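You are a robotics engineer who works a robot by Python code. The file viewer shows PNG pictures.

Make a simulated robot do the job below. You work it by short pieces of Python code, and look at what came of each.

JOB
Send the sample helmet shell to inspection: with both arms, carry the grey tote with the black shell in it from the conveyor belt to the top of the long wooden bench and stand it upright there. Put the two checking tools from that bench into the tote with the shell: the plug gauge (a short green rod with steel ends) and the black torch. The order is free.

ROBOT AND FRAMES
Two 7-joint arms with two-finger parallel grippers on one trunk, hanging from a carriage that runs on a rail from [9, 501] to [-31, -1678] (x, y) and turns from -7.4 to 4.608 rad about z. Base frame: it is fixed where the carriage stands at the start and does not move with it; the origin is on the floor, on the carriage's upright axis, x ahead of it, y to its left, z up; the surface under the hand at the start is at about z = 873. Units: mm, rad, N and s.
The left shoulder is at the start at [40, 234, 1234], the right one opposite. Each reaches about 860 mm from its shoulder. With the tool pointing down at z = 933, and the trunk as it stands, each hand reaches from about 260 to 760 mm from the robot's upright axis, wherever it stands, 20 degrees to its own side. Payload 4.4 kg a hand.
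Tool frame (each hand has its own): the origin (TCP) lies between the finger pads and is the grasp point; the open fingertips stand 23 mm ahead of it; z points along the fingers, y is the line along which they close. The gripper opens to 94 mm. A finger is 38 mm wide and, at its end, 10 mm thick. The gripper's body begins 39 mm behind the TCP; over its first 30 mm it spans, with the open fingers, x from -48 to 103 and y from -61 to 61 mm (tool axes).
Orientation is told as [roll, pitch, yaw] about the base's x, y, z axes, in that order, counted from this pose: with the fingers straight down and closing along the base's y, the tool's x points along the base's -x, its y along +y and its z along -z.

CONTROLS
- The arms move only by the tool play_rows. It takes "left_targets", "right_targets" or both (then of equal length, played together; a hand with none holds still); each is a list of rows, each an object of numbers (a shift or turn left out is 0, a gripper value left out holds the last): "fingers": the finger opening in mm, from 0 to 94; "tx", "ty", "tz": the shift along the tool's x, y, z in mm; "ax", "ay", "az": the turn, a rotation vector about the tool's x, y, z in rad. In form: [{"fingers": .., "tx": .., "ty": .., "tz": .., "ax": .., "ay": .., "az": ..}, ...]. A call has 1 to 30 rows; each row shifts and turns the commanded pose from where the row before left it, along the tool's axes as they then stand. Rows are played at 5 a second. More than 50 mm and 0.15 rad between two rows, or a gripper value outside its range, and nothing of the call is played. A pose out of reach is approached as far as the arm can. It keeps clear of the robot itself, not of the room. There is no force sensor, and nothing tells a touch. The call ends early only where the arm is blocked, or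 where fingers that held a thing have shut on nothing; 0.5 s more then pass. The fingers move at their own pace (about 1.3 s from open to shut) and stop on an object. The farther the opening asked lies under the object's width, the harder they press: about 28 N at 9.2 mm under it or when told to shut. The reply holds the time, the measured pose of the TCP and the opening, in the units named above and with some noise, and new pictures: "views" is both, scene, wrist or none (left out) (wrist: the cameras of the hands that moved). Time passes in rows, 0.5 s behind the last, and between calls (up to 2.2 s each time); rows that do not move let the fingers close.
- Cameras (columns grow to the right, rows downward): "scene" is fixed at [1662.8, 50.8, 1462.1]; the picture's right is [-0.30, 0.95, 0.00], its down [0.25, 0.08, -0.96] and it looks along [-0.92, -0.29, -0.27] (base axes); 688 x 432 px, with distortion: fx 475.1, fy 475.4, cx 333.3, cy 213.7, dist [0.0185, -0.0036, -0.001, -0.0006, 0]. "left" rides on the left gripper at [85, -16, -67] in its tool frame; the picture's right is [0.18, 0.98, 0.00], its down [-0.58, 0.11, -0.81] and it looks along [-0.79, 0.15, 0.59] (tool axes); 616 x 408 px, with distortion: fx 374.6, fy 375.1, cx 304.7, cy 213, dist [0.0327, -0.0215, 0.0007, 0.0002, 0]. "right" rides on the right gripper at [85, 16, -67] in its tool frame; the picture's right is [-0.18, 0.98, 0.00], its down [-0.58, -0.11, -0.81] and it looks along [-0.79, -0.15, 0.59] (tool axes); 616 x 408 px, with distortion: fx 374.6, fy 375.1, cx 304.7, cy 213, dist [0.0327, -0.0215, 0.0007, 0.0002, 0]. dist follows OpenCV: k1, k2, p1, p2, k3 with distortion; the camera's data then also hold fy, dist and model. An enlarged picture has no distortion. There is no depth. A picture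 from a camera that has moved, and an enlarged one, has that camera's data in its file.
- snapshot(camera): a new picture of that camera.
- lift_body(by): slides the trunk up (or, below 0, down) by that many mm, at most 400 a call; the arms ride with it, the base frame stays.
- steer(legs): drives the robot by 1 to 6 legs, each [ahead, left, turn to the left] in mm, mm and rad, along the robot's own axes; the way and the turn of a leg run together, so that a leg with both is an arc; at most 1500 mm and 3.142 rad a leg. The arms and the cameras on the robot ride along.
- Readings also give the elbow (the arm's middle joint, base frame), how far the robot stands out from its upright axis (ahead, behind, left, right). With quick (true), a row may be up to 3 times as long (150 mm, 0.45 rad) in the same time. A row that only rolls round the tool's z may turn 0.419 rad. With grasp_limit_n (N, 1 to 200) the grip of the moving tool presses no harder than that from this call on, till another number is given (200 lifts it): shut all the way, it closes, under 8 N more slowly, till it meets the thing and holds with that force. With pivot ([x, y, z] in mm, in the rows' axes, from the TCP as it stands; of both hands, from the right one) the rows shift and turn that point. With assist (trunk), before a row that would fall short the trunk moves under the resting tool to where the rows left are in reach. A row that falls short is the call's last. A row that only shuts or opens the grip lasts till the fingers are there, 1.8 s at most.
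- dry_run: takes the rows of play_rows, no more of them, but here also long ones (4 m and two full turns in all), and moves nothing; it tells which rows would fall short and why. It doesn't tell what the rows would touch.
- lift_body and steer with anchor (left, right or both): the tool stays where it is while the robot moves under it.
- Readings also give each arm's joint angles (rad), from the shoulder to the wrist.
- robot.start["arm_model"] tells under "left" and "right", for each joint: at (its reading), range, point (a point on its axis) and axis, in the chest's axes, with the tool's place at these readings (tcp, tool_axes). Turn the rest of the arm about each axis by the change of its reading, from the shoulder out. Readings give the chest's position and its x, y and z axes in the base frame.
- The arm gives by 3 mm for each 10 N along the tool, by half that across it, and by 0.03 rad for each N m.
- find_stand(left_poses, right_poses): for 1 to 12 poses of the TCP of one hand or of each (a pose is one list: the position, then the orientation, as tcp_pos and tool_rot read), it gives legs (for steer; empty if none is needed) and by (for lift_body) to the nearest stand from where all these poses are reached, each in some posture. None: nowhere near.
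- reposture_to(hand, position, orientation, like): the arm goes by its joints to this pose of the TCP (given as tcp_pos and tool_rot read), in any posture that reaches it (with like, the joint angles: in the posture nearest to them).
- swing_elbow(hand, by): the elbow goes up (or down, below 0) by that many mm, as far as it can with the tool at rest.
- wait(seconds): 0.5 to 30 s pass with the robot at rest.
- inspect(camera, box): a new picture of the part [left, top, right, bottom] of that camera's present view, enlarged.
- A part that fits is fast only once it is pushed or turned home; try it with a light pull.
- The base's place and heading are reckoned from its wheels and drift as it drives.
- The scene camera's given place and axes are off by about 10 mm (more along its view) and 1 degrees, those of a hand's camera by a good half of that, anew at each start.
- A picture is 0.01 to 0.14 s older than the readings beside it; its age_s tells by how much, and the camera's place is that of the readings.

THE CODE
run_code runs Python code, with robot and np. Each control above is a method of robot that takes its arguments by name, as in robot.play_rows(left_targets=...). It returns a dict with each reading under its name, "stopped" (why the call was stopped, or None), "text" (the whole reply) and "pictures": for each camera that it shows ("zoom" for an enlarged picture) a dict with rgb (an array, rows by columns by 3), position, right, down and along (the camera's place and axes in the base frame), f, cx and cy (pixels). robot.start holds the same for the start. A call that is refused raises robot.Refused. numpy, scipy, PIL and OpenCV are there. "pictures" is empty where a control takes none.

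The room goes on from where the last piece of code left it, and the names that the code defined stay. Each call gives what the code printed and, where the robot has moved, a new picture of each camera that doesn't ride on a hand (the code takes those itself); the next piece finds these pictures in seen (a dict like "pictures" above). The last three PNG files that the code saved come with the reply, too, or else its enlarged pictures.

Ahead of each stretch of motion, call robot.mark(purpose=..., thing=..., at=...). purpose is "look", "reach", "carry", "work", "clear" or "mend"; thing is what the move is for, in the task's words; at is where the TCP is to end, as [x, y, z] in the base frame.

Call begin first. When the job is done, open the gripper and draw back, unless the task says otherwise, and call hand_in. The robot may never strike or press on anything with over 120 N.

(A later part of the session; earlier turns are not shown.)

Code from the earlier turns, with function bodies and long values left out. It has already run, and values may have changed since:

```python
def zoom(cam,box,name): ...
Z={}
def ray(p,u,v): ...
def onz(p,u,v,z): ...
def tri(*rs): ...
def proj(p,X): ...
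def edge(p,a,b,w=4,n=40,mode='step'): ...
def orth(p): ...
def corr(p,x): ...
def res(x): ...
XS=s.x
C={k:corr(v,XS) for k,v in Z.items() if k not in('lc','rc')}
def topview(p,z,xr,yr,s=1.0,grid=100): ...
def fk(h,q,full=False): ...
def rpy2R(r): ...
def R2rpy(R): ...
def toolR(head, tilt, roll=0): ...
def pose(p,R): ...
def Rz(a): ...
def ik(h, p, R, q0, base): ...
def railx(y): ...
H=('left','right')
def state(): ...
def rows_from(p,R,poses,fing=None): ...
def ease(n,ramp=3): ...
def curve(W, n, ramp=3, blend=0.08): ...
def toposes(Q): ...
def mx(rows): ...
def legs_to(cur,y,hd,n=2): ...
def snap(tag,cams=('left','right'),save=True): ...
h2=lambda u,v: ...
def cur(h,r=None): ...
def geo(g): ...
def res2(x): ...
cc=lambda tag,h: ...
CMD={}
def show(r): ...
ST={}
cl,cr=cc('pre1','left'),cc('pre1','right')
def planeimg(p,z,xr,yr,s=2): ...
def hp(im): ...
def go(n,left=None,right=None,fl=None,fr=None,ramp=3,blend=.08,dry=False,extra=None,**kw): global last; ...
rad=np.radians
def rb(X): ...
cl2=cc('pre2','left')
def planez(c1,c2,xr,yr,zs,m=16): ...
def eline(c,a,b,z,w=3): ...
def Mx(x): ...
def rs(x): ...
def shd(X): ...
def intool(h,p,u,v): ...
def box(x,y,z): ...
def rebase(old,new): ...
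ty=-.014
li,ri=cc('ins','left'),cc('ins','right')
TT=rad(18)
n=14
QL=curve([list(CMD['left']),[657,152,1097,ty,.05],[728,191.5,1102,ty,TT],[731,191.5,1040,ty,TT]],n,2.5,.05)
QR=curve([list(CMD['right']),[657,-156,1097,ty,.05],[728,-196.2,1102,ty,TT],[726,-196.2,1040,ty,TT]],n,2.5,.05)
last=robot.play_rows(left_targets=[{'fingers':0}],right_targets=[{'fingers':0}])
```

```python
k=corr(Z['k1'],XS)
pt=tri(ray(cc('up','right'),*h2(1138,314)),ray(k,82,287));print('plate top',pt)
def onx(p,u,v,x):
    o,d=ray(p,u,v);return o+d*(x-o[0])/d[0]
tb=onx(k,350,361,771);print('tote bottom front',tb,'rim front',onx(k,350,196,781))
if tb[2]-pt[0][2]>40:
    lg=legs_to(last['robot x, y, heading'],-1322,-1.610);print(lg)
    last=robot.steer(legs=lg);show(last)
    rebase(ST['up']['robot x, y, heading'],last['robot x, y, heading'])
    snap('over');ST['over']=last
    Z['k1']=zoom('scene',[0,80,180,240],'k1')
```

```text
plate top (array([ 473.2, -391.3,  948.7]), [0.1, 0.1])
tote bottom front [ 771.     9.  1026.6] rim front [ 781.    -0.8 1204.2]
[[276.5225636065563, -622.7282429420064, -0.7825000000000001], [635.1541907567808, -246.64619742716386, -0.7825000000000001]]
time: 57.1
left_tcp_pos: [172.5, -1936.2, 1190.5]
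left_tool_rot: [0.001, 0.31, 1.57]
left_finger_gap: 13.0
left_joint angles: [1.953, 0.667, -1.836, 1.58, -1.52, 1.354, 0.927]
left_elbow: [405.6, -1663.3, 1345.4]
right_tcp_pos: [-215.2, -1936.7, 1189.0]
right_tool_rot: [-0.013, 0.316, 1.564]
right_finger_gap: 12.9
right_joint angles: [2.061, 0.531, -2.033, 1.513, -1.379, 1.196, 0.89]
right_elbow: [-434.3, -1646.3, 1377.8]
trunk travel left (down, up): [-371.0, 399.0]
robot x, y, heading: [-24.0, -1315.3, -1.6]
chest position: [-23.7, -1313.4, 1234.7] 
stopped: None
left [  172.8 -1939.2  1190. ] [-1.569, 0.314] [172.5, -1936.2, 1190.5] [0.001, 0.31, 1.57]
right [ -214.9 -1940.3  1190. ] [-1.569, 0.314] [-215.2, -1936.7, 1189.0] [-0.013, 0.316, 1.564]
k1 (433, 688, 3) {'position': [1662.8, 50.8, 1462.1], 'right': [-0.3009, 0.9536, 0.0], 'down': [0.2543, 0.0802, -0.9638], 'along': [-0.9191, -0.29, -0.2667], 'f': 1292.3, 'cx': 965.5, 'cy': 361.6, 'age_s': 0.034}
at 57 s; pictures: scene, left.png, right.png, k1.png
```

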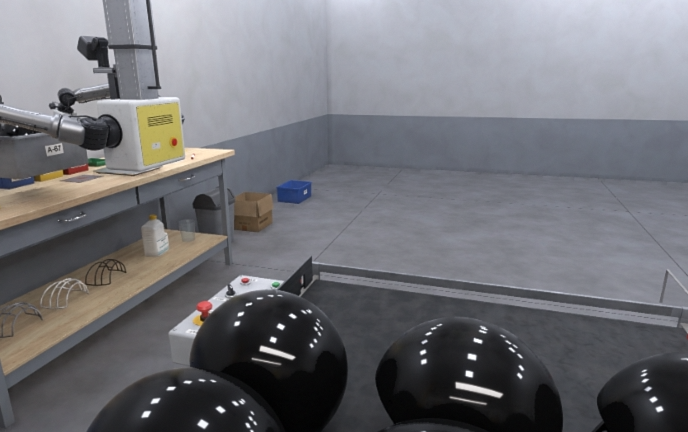

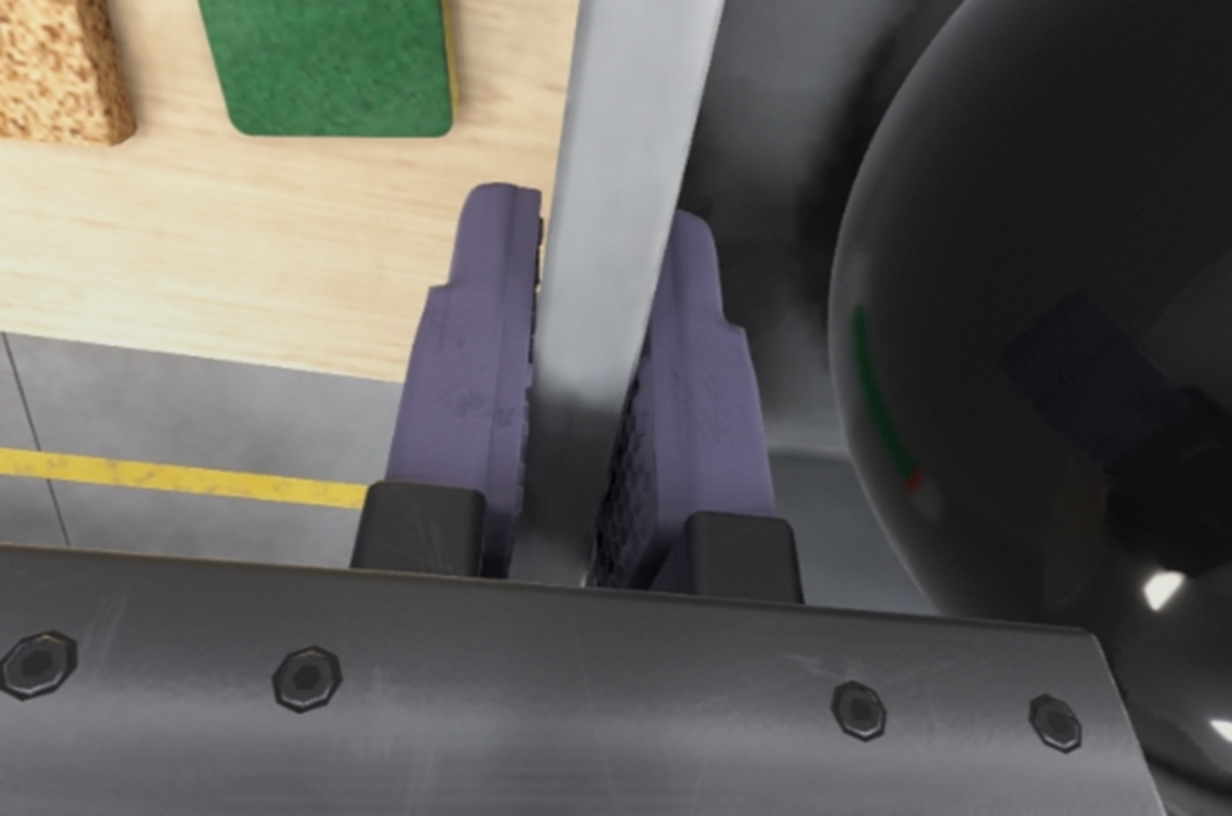

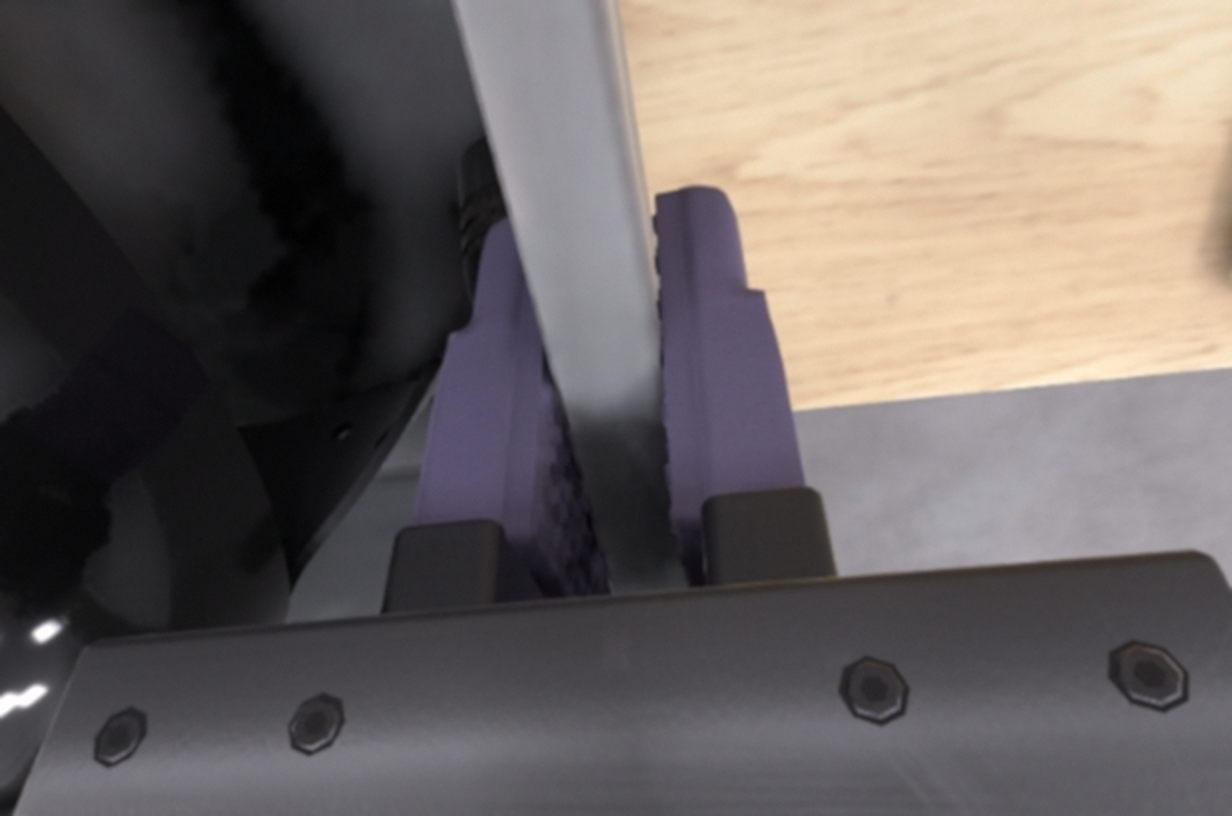

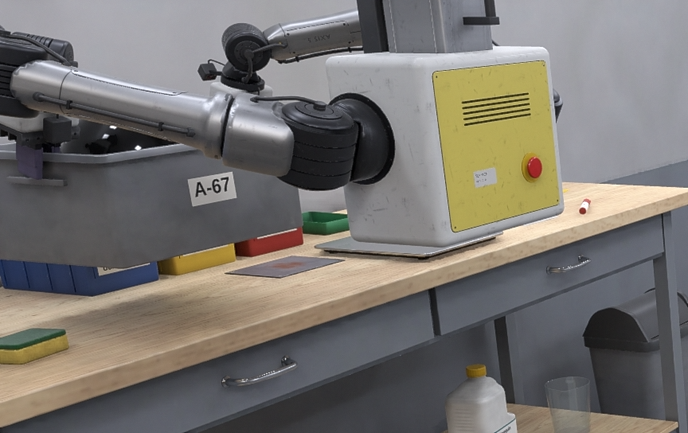

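```python
lo,ro=cc('over','left'),cc('over','right')
print('sponge',onz(lo,*h2(460,110),900),onz(lo,*h2(452,2),900))
print('edge',eline(lo,(5,332),(400,382),900),eline(ro,(800,411),(1228,368),900))
print('earlier edge',onz(cl2,*h2(1056,2),900),onz(cl2,*h2(882,345),900))
print('sponge top corner',tri(ray(lo,*h2(448,133)),ray(C['b2'],81,240)))
planez(cl2,ro,(-375,-315),(-1940,-1890),(900,))
planez(cr,ro,(-300,-225),(-1930,-1880),(895,900,905))
c=(CMD['left'][:3]+CMD['right'][:3])/2+Rz(CMD['left'][3])@[9,0,0];print('tote centre',c)
```

```text
sponge [  212.9 -1896.7   900. ] [  219.1 -1940.7   900. ]
edge [array([  446.1, -1740.8]), array([  238., -1738.])] [array([ -267.3, -1730. ]), array([ -494.3, -1725. ])]
earlier edge [ -525.8 -1725.4   900. ] [ -405.3 -1727.5   900. ]
sponge top corner (array([  216.1, -1894.6,   929.3]), [1.3, 1.3])
900 0.1 [ 4.  -0.5]
895 0.2 [0.5 2.5]
900 0.21 [ 1.5 -0.5]
905 0.21 [ 2.5 -3. ]
tote centre [  -21.  -1948.7  1190. ]
at 57 s; pictures: none, as the robot has not moved
```

```python
robot.mark(purpose='carry',thing='grey tote with the black shell',at=[160,-1943,1065])
n=12;u=np.arange(1,n+1)/n;sj=10*u**3-15*u**4+6*u**5
Q={h:np.array([CMD[h]+np.array([-13*min(1,s_*1.2),-4*min(1,s_*1.2),-126*s_,0,0]) for s_ in sj]) for h in H}
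ok=go(n,left=Q['left'],right=Q['right'])
print(CMD)
snap('down');ST['down']=last
Z['k1']=zoom('scene',[0,130,110,230],'k1')
```

```text
left max step [19.5, 0.0]
right max step [19.5, 0.0]
time: 59.6
left_tcp_pos: [158.1, -1940.0, 1067.5]
left_tool_rot: [-0.001, 0.31, 1.57]
left_finger_gap: 13.0
left_joint angles: [1.768, 0.644, -1.899, 1.607, -1.689, 1.187, 1.03]
left_elbow: [399.2, -1680.8, 1285.9]
right_tcp_pos: [-229.1, -1942.3, 1066.3]
right_tool_rot: [-0.01, 0.318, 1.564]
right_finger_gap: 12.9
right_joint angles: [1.89, 0.545, -2.117, 1.548, -1.545, 1.009, 0.97]
right_elbow: [-438.2, -1666.7, 1325.8]
left joints allow a turn about the tool's z of: [4.014, -1.92]
right joints allow a turn about the tool's z of: [2.094, -3.84]
trunk travel left (down, up): [-371.0, 399.0]
robot x, y, heading: [-24.0, -1315.5, -1.6]
chest position: [-23.0, -1313.9, 1234.4] 
stopped: None
{'left': array([  159.8, -1943.2,  1064. ,    -1.6,     0.3]), 'right': array([ -227.9, -1944.3,  1064. ,    -1.6,     0.3])}
k1 (433, 688, 3) {'position': [1662.8, 50.8, 1462.1], 'right': [-0.3009, 0.9536, 0.0], 'down': [0.2543, 0.0802, -0.9638], 'along': [-0.9191, -0.29, -0.2667], 'f': 2069.9, 'cx': 1546.5, 'cy': 361.8, 'age_s': 0.095}
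at 60 s; pictures: scene, left.png, right.png, k1.png
```

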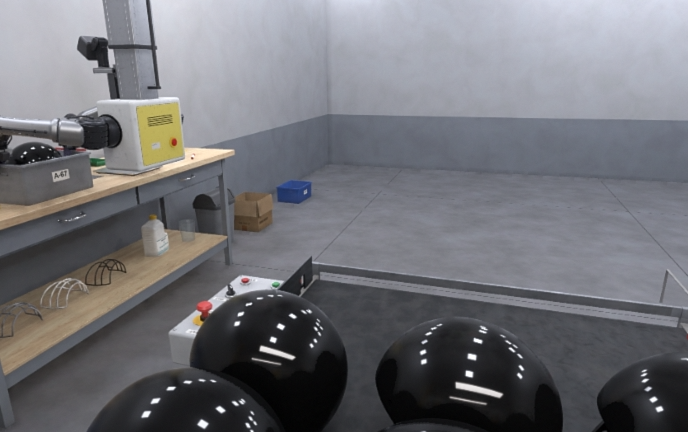

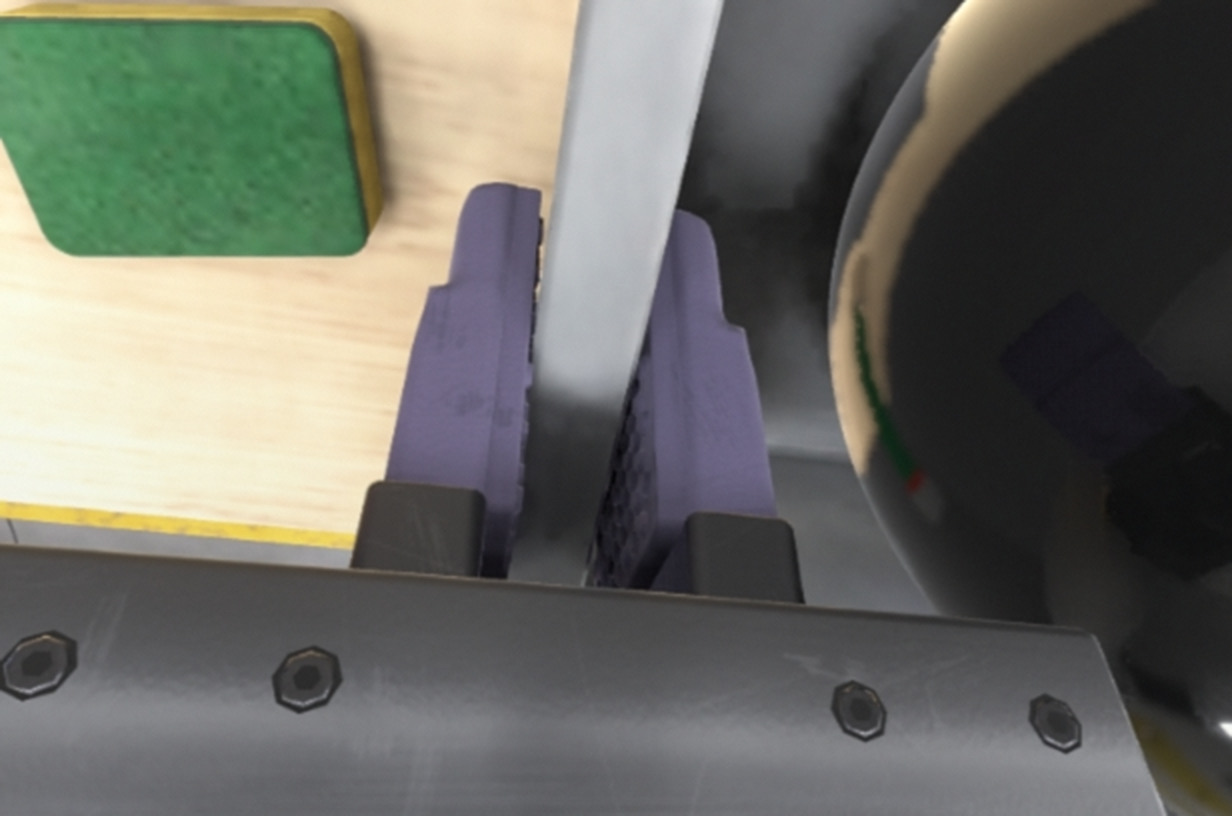

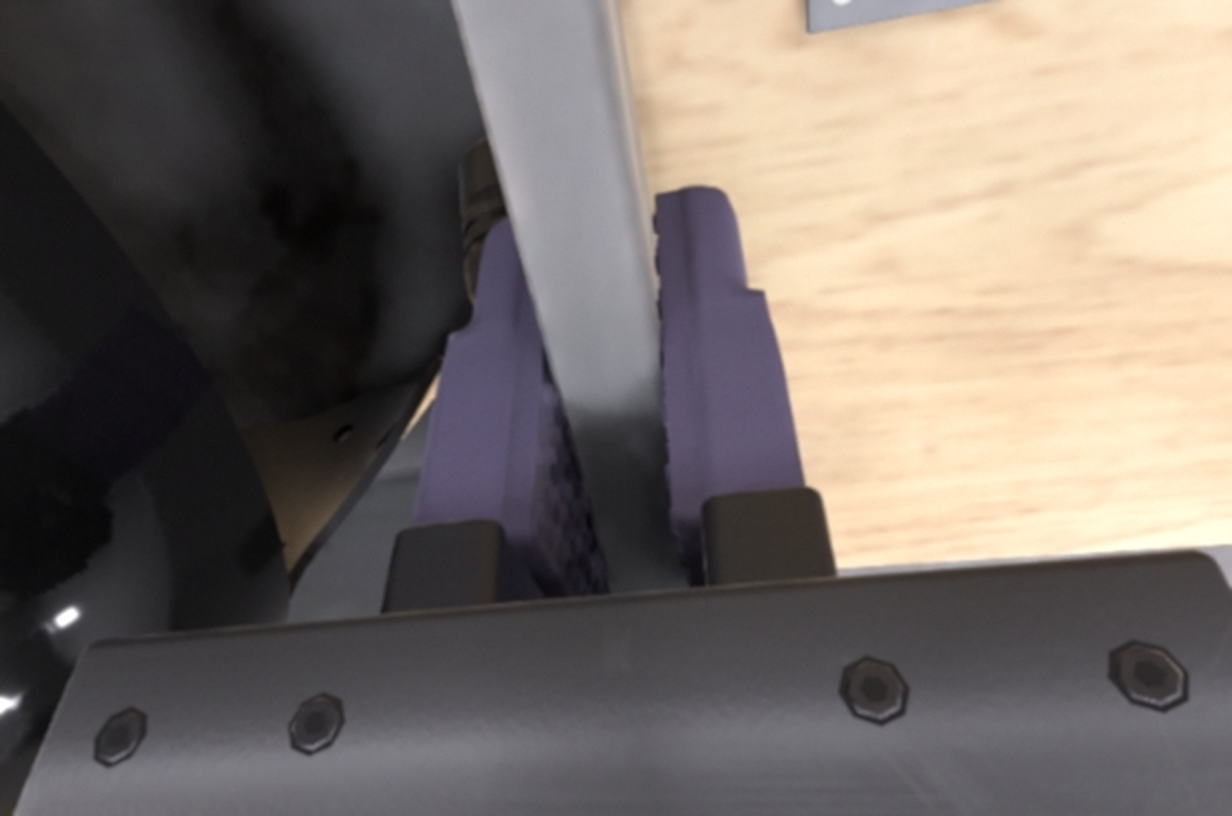

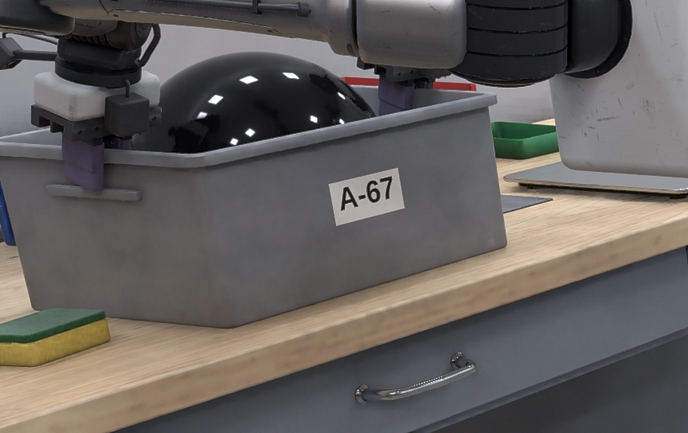

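```python
robot.mark(purpose='clear',thing='grey tote',at=[160,-1943,1250])
a={}
for h in H:
    Qh=curve([list(CMD[h]),list(CMD[h]+[0,0,186,0,0])],8)
    a[h+'_targets']=[{'fingers':48}]+rows_from(CMD[h][:3],toolR(*CMD[h][3:]),toposes(Qh),[None]*3+[94]*5);CMD[h]=Qh[-1]
d=robot.dry_run(**a)['text'];print(d)
if d.startswith('every'):
    last=robot.play_rows(**a);show(last)
snap('end')
Z['k1']=zoom('scene',[0,100,140,230],'k1')
```

```text
every row is in reach
time: 62.7
left_tcp_pos: [157.2, -1943.4, 1252.5]
left_tool_rot: [0.003, 0.313, 1.569]
left_finger_gap: 93.6
left_joint angles: [2.025, 0.606, -1.798, 1.48, -1.445, 1.443, 0.88]
left_elbow: [386.8, -1662.7, 1370.6]
right_tcp_pos: [-228.9, -1942.7, 1249.7]
right_tool_rot: [-0.012, 0.314, 1.566]
right_finger_gap: 94.0
right_joint angles: [2.119, 0.536, -1.979, 1.431, -1.312, 1.307, 0.796]
right_elbow: [-433.4, -1639.7, 1396.8]
left joints allow a turn about the tool's z of: [3.84, -2.094]
right joints allow a turn about the tool's z of: [2.269, -3.84]
trunk travel left (down, up): [-371.0, 399.0]
robot x, y, heading: [-24.0, -1315.5, -1.6]
chest position: [-24.1, -1314.7, 1233.8] 
stopped: None
k1 (433, 688, 3) {'position': [1662.8, 50.8, 1462.1], 'right': [-0.3009, 0.9536, 0.0], 'down': [0.2543, 0.0802, -0.9638], 'along': [-0.9191, -0.29, -0.2667], 'f': 1591.2, 'cx': 1188.8, 'cy': 378.3, 'age_s': 0.071}
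at 63 s; pictures: scene, left.png, right.png, k1.png
```

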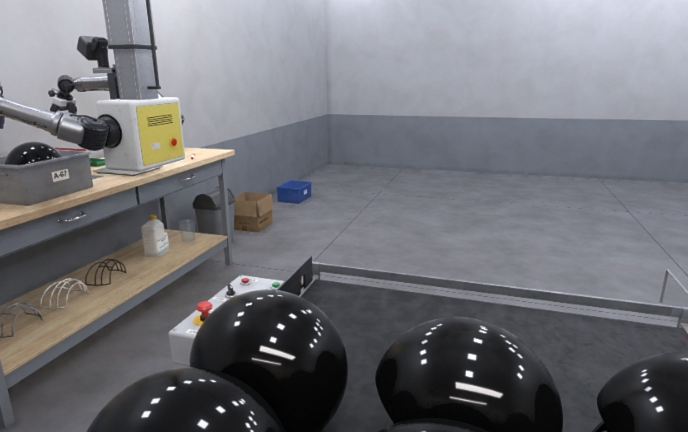

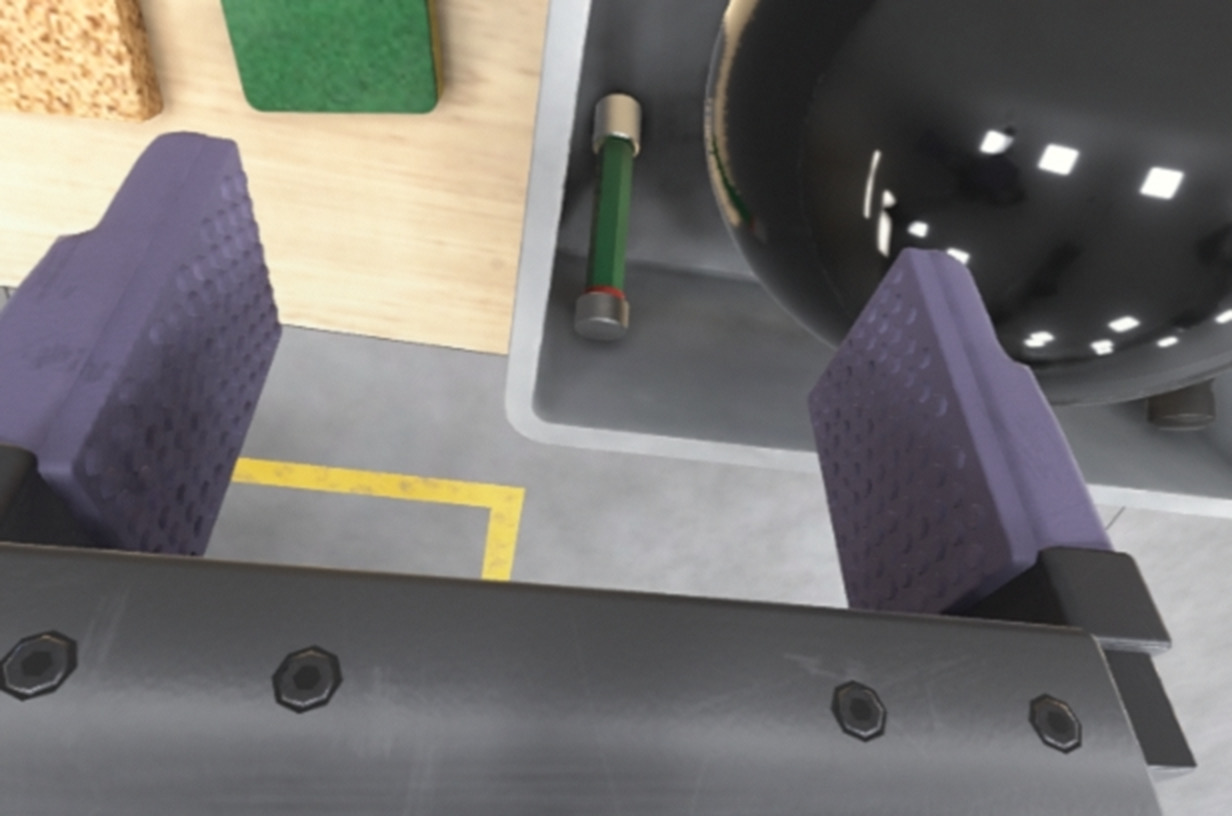

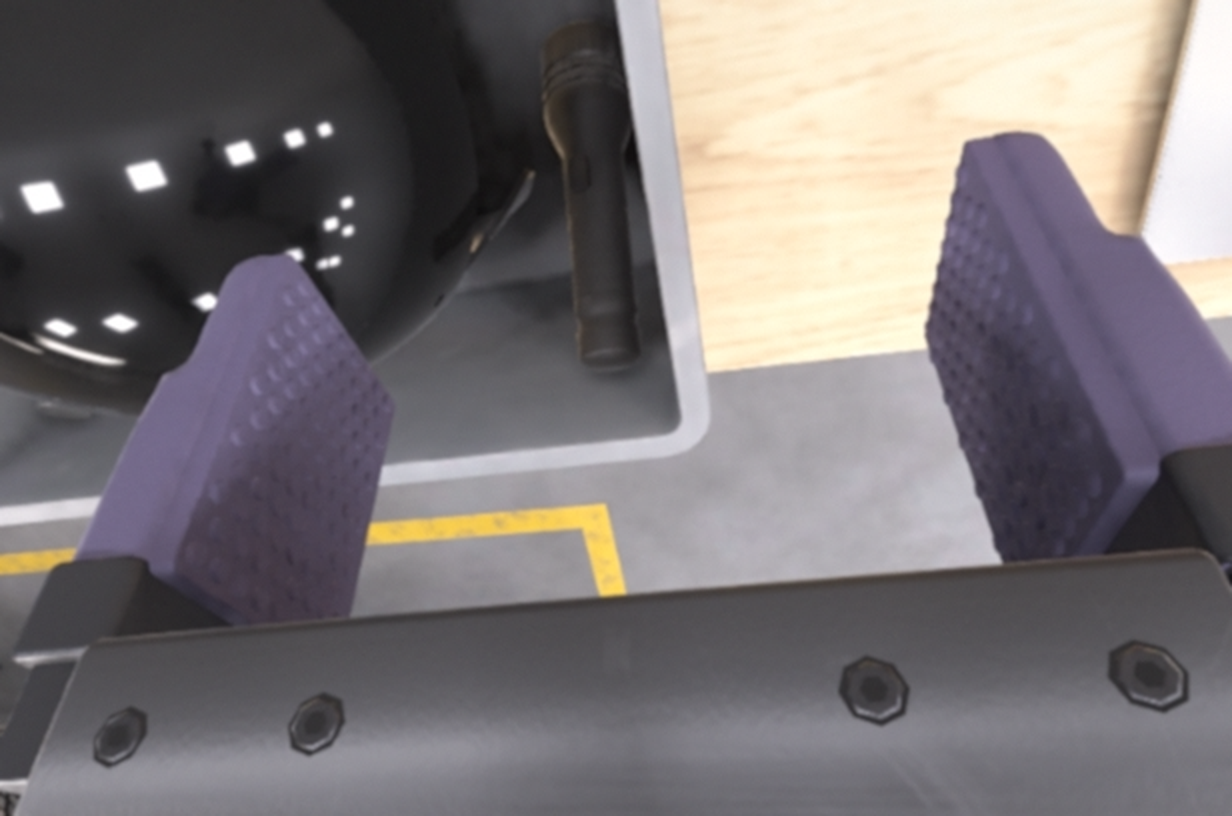

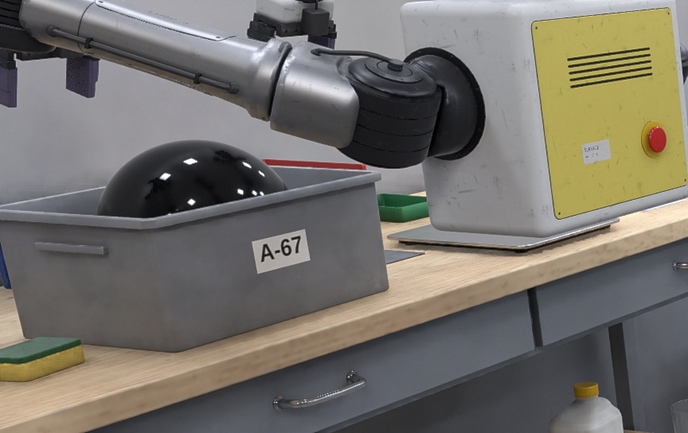

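Request:
hand_in()

```text
Handed in.
```

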